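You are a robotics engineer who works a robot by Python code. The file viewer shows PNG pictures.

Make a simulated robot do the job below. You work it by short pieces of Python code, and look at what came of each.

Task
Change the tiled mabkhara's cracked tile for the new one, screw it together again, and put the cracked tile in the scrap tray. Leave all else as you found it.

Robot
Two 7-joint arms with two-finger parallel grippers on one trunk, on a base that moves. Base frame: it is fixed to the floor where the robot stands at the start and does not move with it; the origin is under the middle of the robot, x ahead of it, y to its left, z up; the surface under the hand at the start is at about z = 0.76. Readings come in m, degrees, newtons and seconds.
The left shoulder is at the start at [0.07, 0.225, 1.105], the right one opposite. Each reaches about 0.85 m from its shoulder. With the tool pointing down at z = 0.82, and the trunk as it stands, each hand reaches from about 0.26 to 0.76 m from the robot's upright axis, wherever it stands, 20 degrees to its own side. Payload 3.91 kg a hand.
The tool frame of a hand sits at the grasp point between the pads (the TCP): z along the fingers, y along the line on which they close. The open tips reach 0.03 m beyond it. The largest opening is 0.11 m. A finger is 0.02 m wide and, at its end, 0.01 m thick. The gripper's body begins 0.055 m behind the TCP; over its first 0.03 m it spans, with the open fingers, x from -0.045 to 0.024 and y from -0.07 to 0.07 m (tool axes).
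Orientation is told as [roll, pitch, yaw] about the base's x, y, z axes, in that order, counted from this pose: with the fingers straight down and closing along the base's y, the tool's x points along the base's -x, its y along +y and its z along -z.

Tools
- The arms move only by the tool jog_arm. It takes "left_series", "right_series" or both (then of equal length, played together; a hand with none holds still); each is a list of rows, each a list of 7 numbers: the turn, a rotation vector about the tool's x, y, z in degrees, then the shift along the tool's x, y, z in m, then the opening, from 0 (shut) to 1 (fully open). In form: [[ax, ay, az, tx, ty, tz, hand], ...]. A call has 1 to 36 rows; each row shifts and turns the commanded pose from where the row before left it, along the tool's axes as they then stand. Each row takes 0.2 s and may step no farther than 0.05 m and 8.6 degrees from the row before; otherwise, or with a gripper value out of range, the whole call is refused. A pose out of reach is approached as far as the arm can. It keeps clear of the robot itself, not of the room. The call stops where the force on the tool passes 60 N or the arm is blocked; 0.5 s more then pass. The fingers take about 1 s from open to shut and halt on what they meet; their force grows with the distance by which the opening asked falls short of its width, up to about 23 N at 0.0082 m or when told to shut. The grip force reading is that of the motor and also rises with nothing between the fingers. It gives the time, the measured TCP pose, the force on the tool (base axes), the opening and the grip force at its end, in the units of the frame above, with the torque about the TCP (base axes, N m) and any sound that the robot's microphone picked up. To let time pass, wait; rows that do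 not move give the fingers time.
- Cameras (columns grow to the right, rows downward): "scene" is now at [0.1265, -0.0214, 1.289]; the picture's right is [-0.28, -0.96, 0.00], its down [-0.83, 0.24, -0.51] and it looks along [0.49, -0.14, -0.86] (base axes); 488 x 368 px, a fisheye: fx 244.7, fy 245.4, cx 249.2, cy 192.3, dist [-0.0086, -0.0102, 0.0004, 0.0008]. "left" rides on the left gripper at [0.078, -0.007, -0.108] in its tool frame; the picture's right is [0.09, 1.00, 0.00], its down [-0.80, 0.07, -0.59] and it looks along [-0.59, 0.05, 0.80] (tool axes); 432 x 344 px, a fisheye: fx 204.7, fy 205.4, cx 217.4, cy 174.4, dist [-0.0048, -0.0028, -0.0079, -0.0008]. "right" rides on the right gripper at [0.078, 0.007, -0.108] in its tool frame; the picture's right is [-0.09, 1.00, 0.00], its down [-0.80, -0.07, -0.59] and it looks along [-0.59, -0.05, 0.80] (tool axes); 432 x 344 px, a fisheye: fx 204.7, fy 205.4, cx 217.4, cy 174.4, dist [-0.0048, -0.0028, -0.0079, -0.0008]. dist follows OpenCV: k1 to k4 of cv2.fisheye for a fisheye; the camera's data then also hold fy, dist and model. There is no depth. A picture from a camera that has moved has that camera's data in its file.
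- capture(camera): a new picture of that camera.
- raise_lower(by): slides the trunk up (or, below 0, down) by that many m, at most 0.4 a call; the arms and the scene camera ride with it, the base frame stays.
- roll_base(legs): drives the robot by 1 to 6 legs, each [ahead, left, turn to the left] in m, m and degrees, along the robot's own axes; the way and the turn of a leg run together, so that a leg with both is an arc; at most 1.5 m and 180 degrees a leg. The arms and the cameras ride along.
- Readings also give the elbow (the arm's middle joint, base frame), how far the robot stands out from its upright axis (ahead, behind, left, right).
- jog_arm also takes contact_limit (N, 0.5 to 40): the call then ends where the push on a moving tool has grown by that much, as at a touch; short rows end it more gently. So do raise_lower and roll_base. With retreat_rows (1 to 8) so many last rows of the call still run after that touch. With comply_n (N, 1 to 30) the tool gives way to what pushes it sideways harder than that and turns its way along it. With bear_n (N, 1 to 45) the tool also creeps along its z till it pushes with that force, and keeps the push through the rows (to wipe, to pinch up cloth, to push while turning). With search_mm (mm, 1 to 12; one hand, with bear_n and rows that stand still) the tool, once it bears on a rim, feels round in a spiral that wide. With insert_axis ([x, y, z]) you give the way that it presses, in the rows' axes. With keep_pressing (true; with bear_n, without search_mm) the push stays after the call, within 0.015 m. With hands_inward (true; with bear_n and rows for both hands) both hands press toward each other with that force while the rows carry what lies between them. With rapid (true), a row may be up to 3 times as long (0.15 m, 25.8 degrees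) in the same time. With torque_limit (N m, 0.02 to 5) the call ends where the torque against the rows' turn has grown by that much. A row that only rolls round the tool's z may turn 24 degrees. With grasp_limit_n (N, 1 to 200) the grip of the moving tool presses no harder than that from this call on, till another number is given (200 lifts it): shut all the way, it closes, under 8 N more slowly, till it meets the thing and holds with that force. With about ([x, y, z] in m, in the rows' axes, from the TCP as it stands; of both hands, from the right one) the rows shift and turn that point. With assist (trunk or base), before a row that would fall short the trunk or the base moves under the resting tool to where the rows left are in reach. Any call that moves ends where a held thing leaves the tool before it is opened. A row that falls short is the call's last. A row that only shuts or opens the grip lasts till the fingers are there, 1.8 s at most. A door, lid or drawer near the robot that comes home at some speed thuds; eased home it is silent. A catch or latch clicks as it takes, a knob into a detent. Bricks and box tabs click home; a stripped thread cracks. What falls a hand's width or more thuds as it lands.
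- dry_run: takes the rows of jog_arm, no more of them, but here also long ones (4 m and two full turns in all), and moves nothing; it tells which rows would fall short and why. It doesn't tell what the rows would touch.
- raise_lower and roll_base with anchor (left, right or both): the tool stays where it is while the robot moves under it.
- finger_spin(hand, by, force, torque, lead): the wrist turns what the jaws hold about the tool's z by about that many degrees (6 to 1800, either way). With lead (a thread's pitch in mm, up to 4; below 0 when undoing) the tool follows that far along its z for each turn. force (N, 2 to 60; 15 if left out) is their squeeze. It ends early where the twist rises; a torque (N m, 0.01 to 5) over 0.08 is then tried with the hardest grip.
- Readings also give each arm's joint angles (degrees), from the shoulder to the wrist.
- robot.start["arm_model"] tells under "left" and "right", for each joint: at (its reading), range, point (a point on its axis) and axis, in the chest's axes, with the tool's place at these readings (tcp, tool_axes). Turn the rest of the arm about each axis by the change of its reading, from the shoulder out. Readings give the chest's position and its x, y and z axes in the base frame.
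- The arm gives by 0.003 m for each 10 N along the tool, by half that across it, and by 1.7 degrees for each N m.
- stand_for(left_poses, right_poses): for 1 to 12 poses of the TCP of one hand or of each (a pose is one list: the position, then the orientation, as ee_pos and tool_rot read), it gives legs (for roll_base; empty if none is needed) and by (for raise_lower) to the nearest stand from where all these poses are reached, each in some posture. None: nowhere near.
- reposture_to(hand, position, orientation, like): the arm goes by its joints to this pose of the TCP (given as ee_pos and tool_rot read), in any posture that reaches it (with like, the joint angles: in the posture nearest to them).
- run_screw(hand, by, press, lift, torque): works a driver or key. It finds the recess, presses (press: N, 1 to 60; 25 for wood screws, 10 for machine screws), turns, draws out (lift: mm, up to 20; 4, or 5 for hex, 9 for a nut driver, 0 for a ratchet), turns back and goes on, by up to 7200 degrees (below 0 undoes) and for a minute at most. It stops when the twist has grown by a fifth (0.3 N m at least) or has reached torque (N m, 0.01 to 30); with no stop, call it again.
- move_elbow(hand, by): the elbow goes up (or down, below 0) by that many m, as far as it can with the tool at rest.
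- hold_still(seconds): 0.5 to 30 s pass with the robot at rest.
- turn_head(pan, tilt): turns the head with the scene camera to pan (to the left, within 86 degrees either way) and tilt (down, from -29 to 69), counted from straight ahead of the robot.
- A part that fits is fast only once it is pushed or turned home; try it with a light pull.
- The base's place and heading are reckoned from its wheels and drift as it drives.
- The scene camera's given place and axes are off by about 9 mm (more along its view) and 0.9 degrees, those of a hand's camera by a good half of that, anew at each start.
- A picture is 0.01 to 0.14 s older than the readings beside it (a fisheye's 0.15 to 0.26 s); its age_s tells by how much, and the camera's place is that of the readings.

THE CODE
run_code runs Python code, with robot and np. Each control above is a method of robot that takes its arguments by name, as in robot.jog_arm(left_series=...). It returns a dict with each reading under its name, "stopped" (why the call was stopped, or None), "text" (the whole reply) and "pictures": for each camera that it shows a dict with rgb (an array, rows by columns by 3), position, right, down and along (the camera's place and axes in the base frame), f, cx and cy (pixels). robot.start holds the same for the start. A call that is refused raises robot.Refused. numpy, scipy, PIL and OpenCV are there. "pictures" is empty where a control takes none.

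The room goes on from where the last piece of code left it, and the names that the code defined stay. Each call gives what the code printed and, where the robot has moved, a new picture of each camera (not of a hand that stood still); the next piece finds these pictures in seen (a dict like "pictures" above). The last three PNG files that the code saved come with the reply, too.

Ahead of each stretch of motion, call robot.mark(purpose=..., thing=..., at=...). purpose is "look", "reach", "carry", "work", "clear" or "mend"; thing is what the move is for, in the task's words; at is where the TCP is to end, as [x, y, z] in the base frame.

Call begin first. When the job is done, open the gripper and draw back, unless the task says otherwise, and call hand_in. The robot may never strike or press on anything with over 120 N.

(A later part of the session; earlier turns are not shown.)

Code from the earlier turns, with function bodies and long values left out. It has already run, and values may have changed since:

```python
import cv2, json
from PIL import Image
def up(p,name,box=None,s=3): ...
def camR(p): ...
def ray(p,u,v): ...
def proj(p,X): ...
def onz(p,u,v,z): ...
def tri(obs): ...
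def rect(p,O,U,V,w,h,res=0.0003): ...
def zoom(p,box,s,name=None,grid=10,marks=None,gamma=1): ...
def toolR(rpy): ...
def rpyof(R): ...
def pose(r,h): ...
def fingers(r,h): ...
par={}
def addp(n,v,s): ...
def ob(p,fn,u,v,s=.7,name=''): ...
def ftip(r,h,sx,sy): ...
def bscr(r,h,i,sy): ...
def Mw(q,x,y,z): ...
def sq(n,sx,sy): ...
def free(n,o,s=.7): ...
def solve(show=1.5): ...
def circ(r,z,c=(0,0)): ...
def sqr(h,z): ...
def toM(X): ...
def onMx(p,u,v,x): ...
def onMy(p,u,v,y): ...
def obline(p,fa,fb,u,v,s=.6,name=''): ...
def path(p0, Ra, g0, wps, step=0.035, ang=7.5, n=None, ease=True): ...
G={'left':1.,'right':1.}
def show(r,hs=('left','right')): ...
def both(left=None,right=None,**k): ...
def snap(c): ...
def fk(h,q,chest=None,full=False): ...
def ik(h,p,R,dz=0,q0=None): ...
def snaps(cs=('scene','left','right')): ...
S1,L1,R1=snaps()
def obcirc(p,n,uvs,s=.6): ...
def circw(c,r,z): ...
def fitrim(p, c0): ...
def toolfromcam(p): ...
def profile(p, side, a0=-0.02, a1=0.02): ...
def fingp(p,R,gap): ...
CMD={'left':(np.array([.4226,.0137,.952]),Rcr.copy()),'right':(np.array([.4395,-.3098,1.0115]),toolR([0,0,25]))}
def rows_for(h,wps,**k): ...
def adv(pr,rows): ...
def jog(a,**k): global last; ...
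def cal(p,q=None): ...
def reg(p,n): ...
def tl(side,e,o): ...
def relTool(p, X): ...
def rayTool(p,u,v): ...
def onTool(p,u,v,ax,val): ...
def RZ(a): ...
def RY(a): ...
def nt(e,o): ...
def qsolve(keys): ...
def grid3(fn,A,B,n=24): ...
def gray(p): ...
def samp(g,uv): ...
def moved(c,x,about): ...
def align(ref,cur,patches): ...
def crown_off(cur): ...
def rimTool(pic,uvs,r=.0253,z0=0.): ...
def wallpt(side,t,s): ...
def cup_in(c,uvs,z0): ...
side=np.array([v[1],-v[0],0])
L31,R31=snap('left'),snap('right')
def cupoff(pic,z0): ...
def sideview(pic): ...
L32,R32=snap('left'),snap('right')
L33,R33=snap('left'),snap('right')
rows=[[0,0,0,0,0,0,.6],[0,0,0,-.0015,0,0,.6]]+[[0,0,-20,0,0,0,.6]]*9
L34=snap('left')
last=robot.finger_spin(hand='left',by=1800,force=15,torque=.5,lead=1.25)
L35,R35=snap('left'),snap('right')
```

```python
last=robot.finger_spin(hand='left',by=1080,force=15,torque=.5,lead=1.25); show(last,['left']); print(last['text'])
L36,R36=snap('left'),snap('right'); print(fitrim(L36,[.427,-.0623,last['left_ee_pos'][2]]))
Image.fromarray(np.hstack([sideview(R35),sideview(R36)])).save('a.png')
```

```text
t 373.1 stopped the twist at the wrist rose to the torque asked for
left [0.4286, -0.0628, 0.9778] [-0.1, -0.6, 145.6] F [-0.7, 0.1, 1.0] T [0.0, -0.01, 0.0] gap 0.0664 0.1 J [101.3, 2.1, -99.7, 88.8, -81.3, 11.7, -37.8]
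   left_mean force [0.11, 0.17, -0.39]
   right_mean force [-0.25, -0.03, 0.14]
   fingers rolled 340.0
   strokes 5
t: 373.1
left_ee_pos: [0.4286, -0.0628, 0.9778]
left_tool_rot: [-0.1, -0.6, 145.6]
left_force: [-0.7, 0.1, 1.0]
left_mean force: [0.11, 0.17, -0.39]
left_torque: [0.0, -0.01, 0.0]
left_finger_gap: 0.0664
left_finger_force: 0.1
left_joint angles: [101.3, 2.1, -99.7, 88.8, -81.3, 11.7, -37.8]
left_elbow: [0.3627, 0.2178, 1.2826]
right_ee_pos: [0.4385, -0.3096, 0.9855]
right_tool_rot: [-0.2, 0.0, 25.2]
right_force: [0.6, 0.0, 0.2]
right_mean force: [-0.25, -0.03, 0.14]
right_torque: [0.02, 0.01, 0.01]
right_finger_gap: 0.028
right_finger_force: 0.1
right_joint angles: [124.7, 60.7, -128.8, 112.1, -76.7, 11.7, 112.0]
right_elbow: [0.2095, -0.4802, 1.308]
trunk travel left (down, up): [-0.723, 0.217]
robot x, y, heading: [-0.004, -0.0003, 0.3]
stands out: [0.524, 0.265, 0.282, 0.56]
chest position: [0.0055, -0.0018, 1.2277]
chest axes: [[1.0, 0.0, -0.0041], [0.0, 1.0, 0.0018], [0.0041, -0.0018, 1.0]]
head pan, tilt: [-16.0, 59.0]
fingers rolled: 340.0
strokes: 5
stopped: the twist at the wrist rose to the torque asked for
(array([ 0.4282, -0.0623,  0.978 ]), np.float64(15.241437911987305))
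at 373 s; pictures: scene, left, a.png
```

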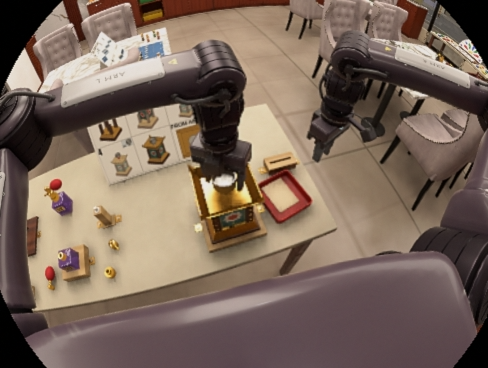

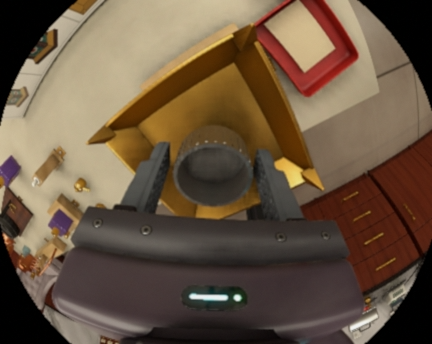

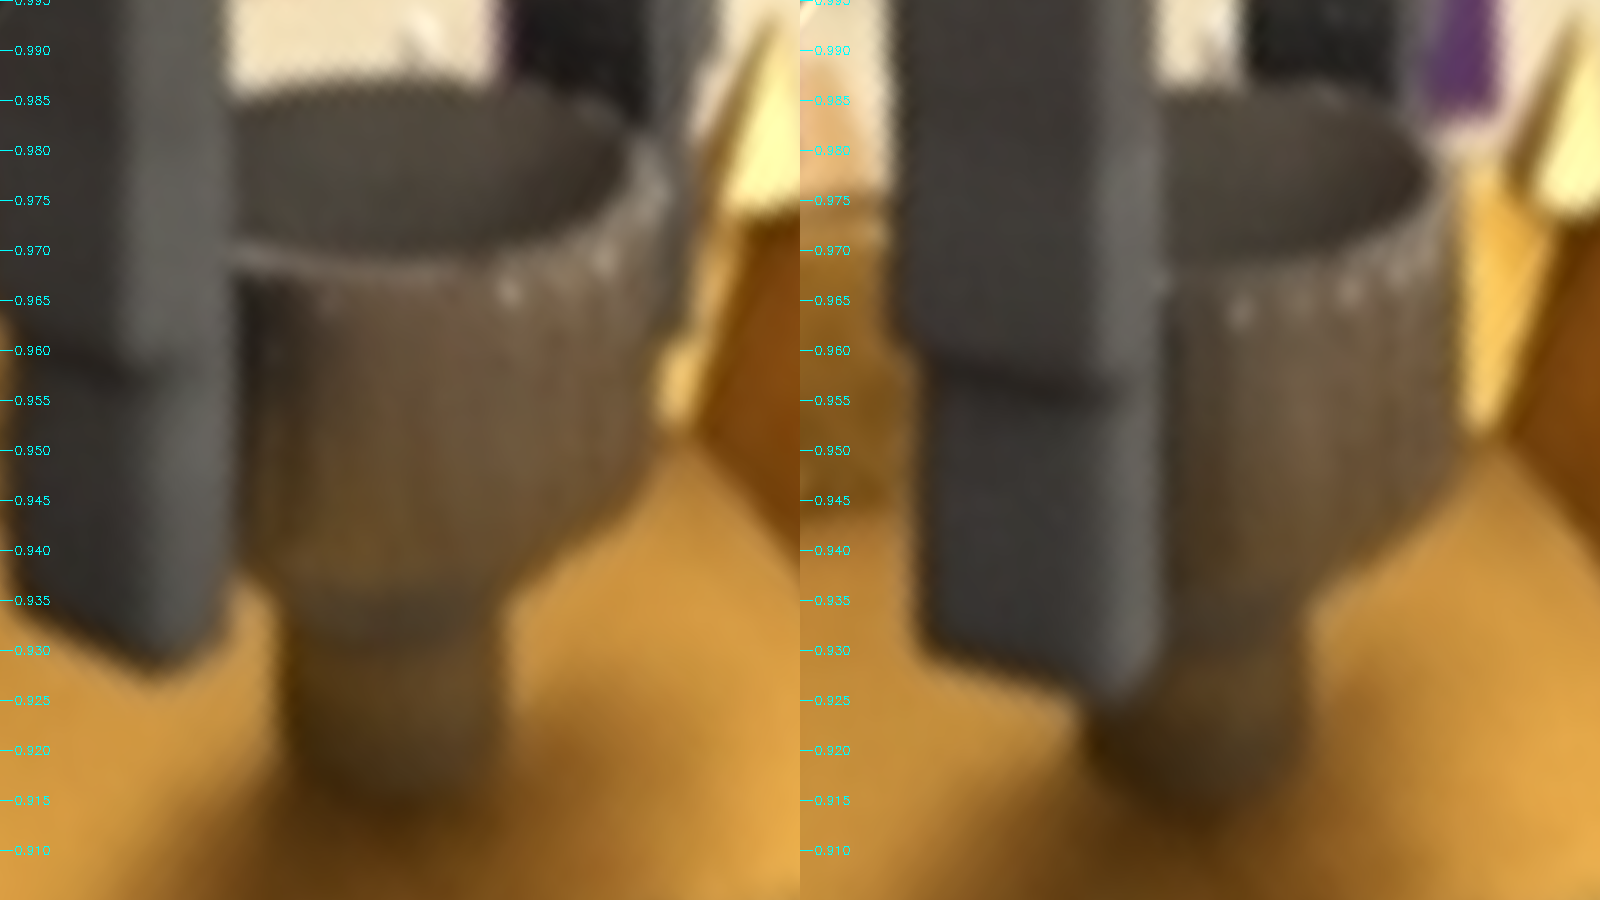

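```python
def sv(pic):
    c=cal(pic); im=rect(c,np.r_[par['M'][:2],.95],side,[0,0,-1],.08,.09,.0001)
    for y in range(0,900,50): cv2.line(im,(0,y),(12,y),(0,255,255),1); cv2.putText(im,'%.3f'%(.995-y*.0001),(14,y+4),0,.4,(0,255,255),1)
    O=np.r_[par['M'][:2],.95]; n=np.cross(side,[0,0,1])
    for r,z in((.0253,.9759),(.0115,.9201)):
        X=circw(par['M'],r,z); D=X-c['position']; Y=c['position']+D*(((O-c['position'])@n)/(D@n))[:,None]-O
        for y in Y: cv2.circle(im,(int(400+y@side/.0001),int(450-y[2]/.0001)),2,(255,0,255),-1)
    return im
Image.fromarray(np.hstack([sv(R1),sv(R36)])).save('a.png')
zoom(L36,(80,10,335,230),6,'b.png',gamma=.75);
```

```text
at 373 s; pictures: a.png, b.png
```

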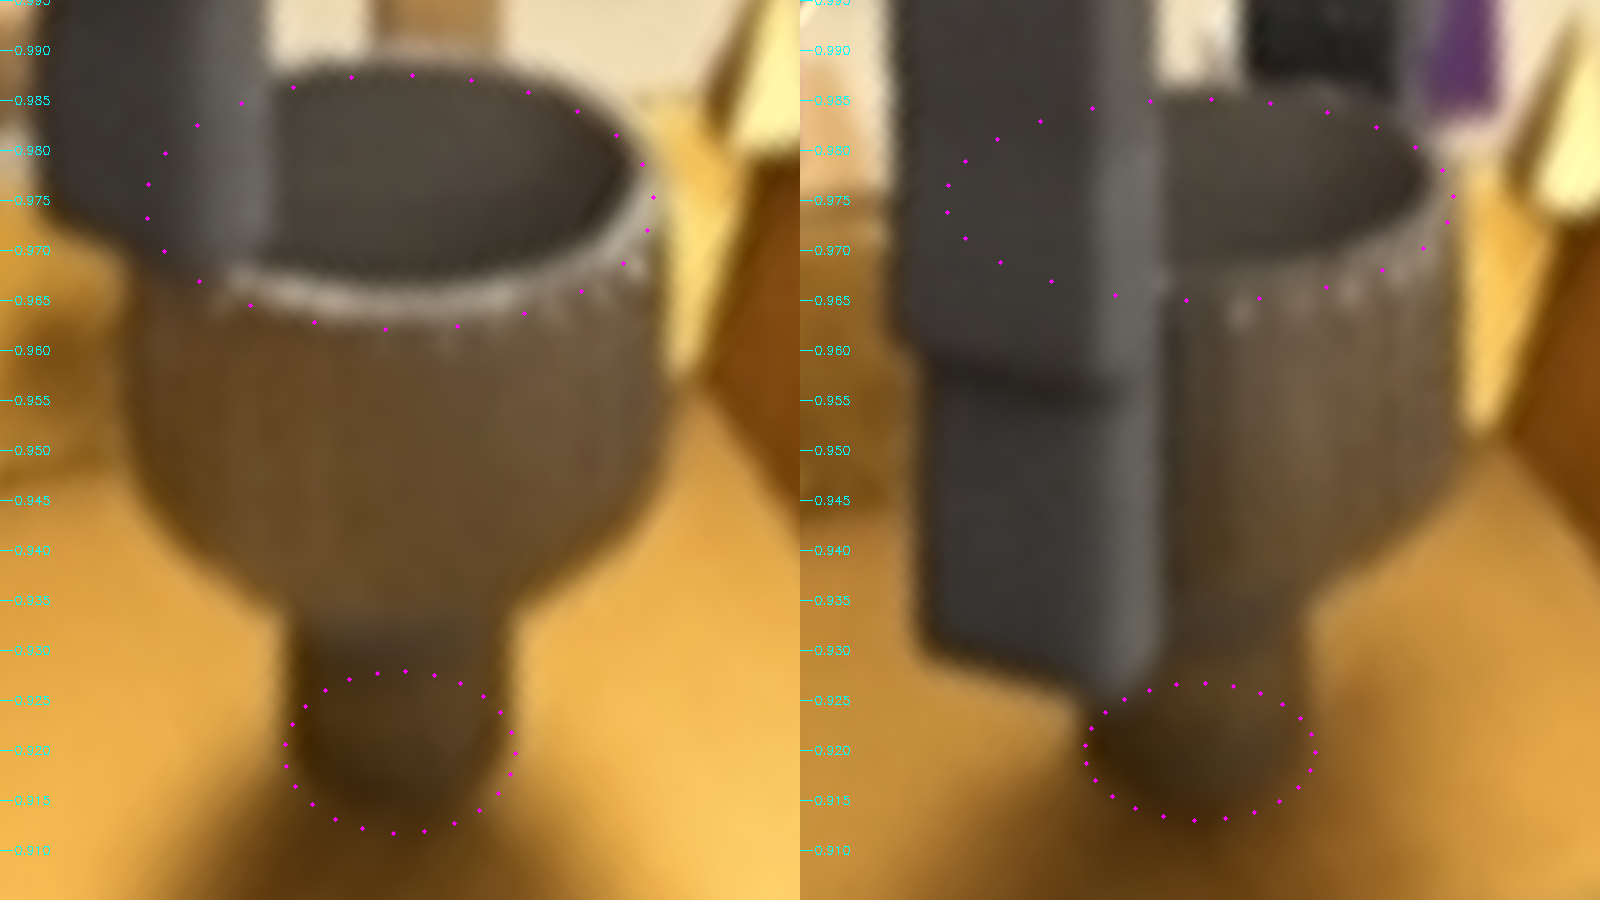

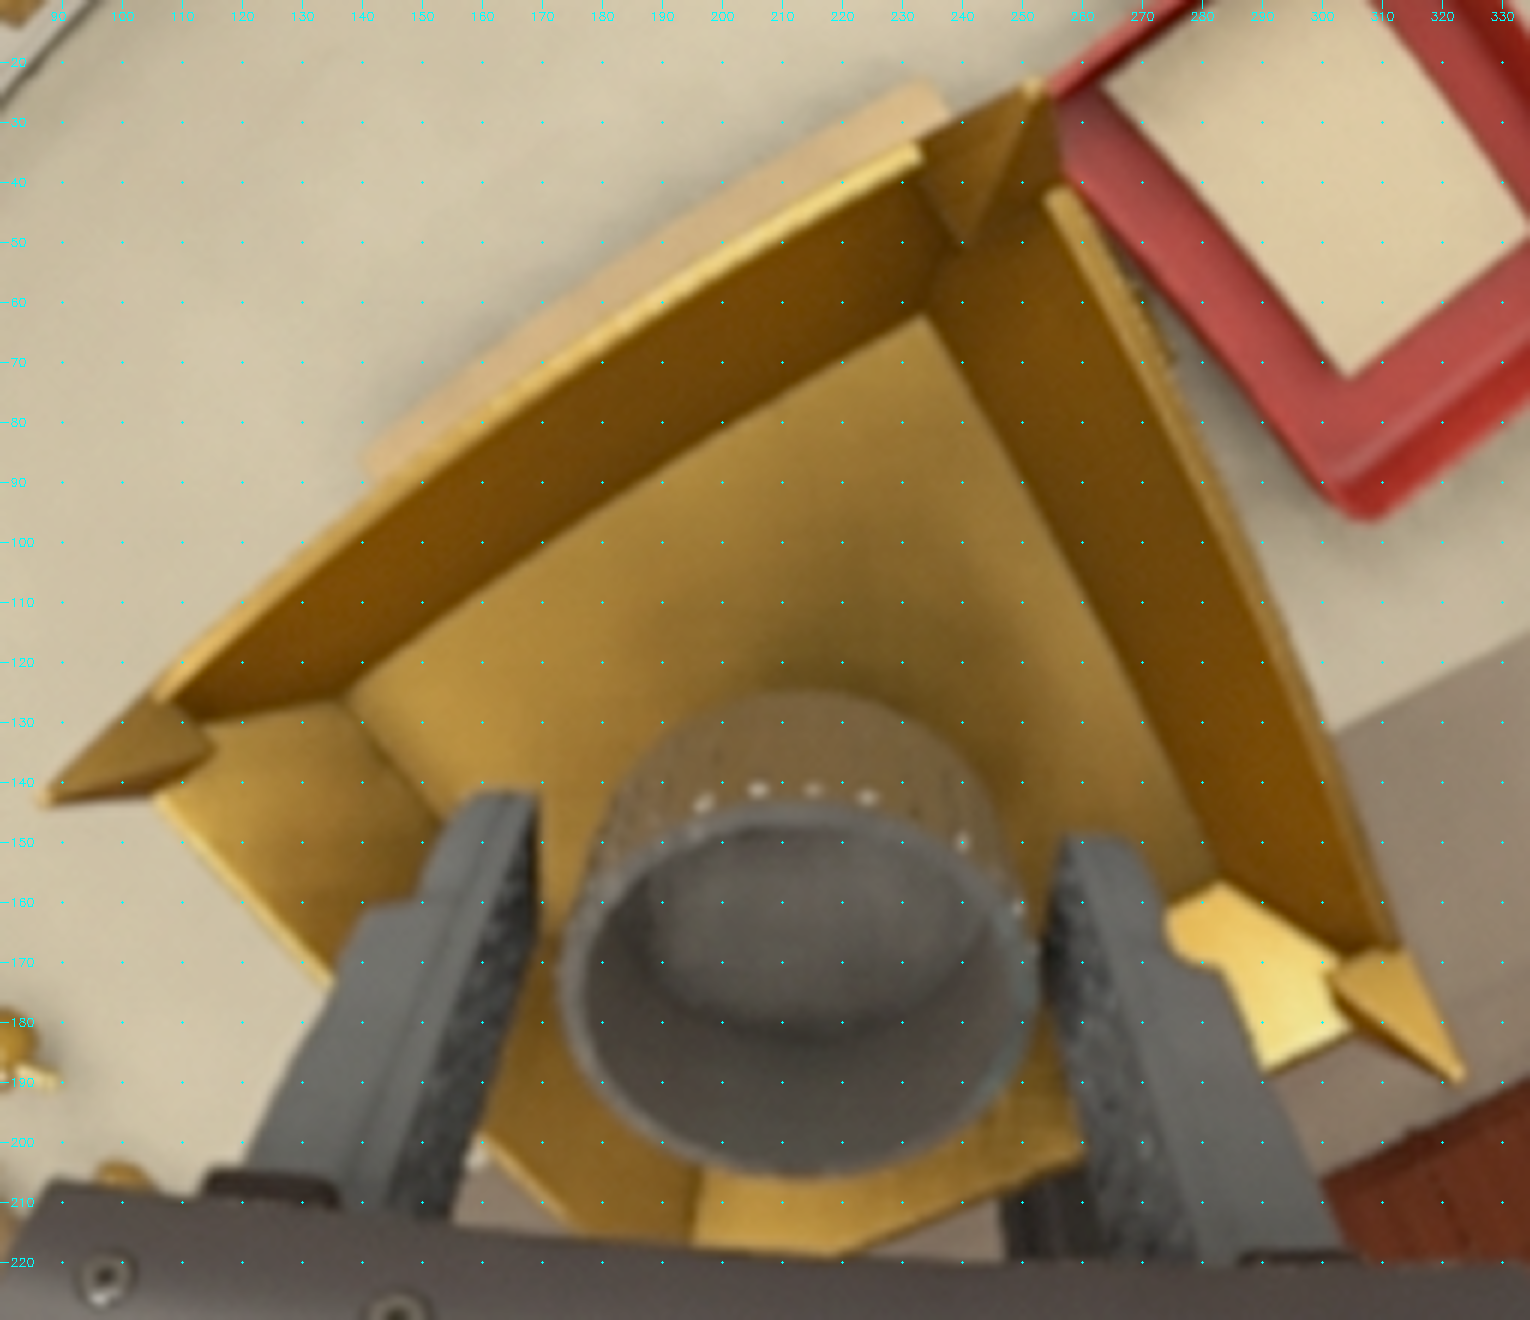

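```python
CMD['left']=pose(last,'left'); G['left']=.6; p,R=CMD['left']
robot.mark(purpose='clear',thing='mabkhara',at=[.42,.16,1.05])
a=both(left=[(p+[0,0,.05],R,.72),([.425,-.02,1.05],toolR([0,0,160]),.9),([.42,.16,1.05],toolR([0,0,-160]),1.)],step=.03)
a['right_series']=[[0,0,0,0,0,0,1.]]*len(a['left_series'])
d=robot.dry_run(**a)['text'];print(d)
if d.startswith('every'):
    jog(a); S37,L37,R37=snaps()
    a=zoom(S1,(0,90,345,310),4,grid=0);b=zoom(S37,(0,90,345,310),4,grid=0); Image.fromarray(np.vstack([a,b])).save('a.png')
    zoom(S37,(180,140,320,260),9,'b.png',grid=0,gamma=.85)
```

```text
every row is in reach
left cmd [0.42 0.16 1.05] [   0.    0. -160.]
right cmd [ 0.44  -0.31   0.985] [ 0.  0. 25.]
t 376.5 stopped None
left [0.4176, 0.1606, 1.05] [0.2, -0.1, -159.8] F [0.2, 0.1, 0.2] T [-0.01, 0.0, -0.03] gap 0.11 0.1 J [131.3, 39.5, -121.3, 119.4, -71.8, 25.2, 5.4]
right [0.4386, -0.3095, 0.9853] [0.0, -0.2, 25.2] F [0.4, -0.2, -0.1] T [0.0, 0.0, 0.01] gap 0.1099 0.0 J [124.7, 60.9, -128.8, 111.9, -76.7, 11.9, 111.6]
   left joints allow a turn about the tool's z of [180.0, -170.0]
   right joints allow a turn about the tool's z of [60.0, -280.0]
at 376 s; pictures: scene, right, left, a.png, b.png
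```

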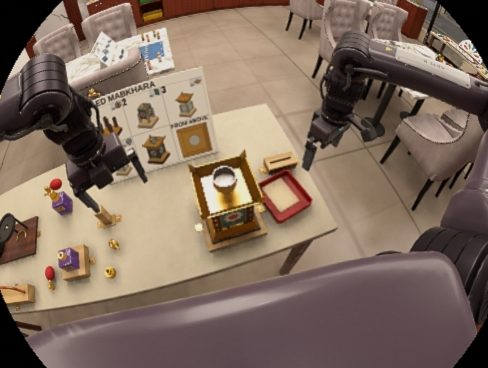

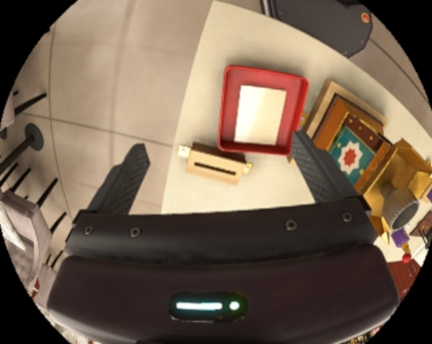

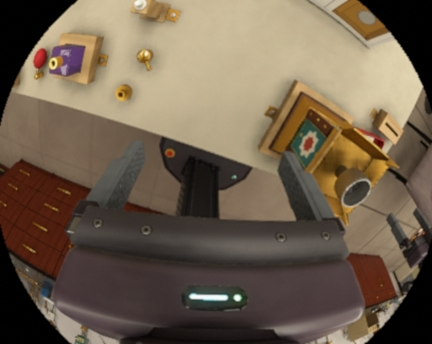

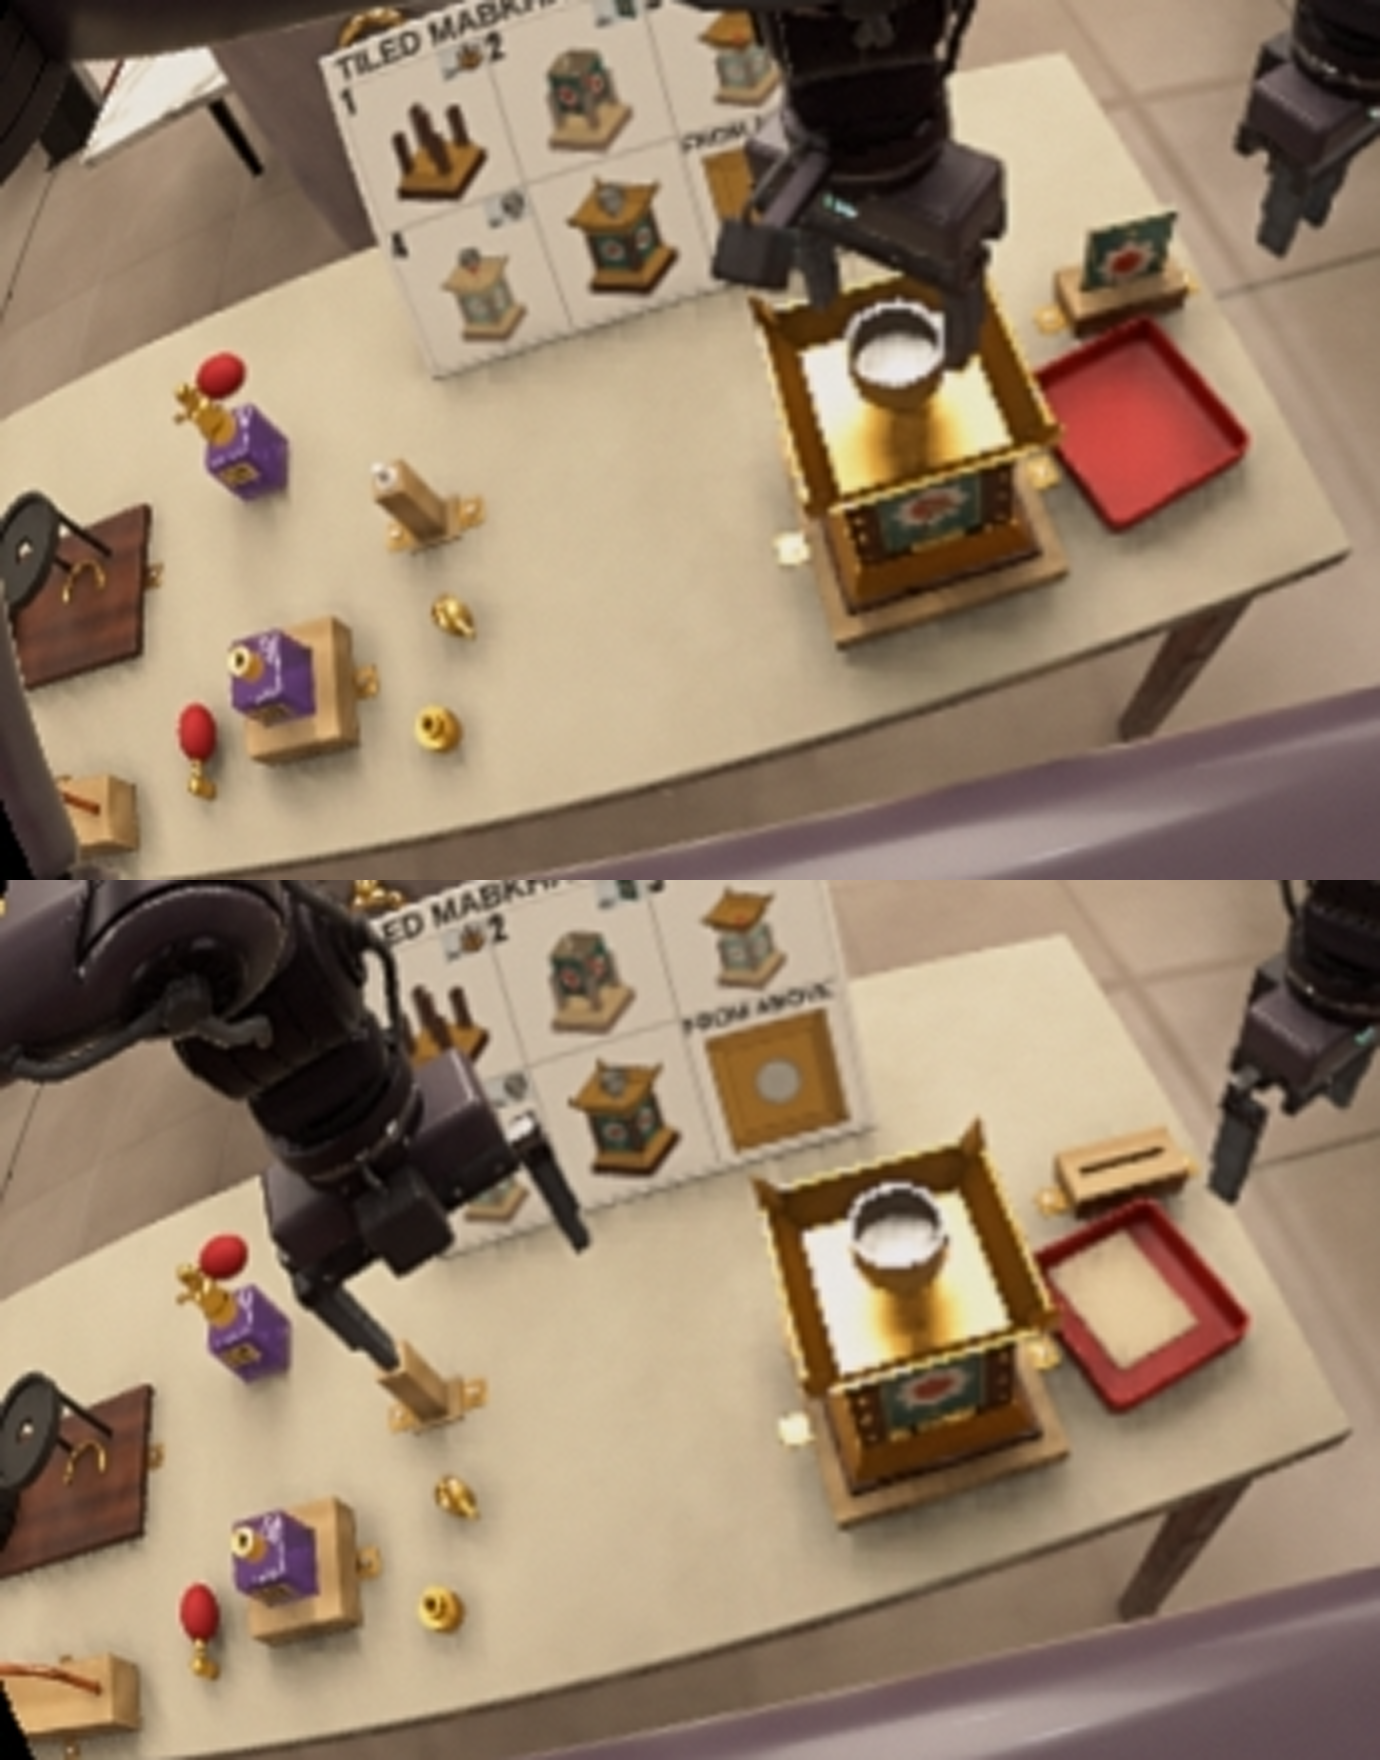

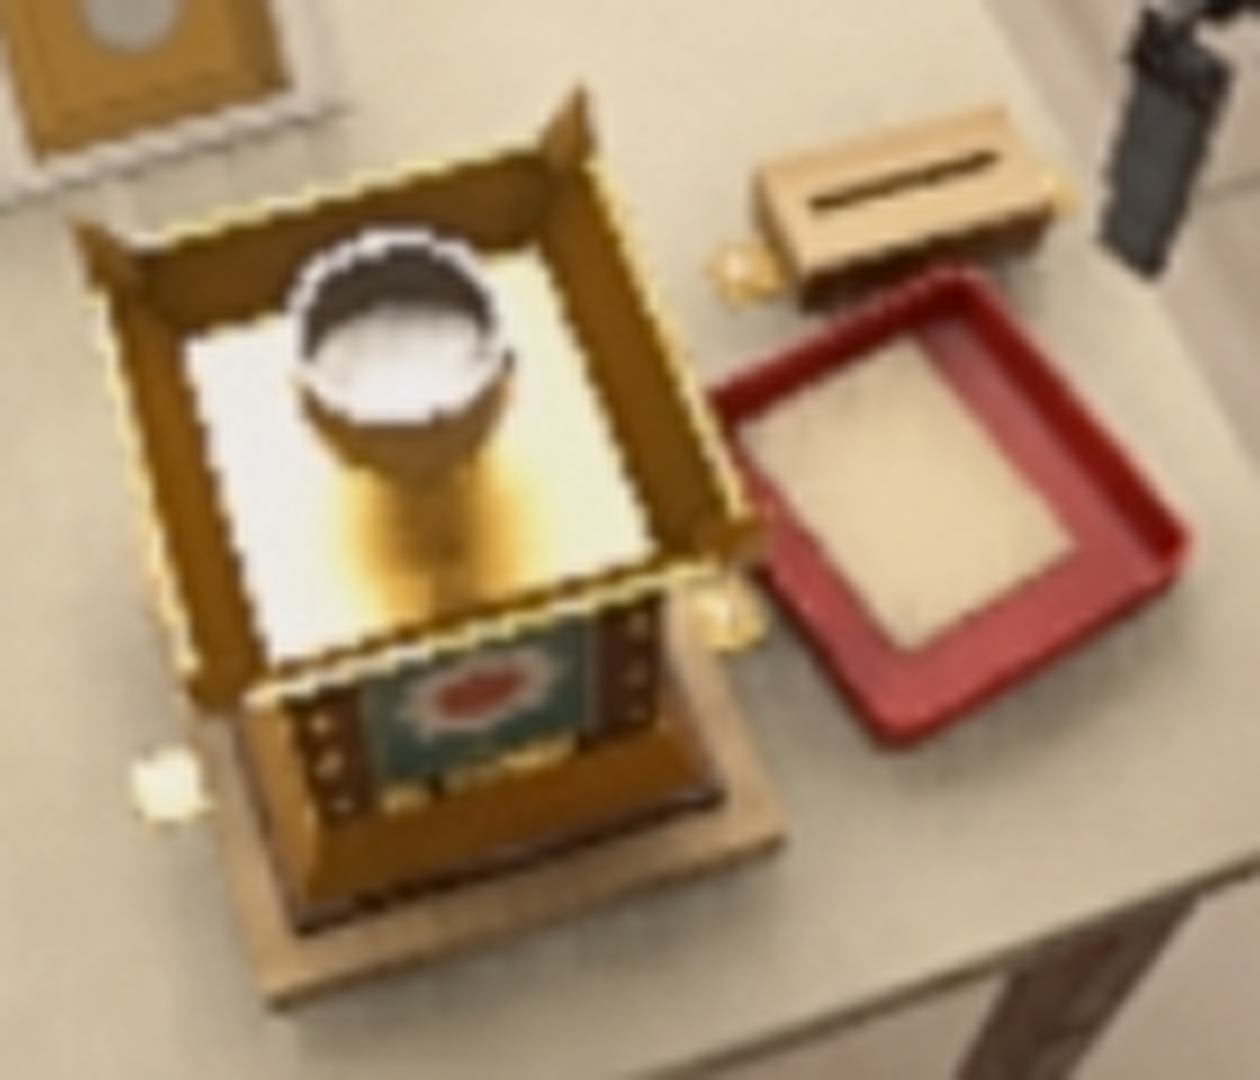

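Request:
hand_in()

```text
Handed in.
```

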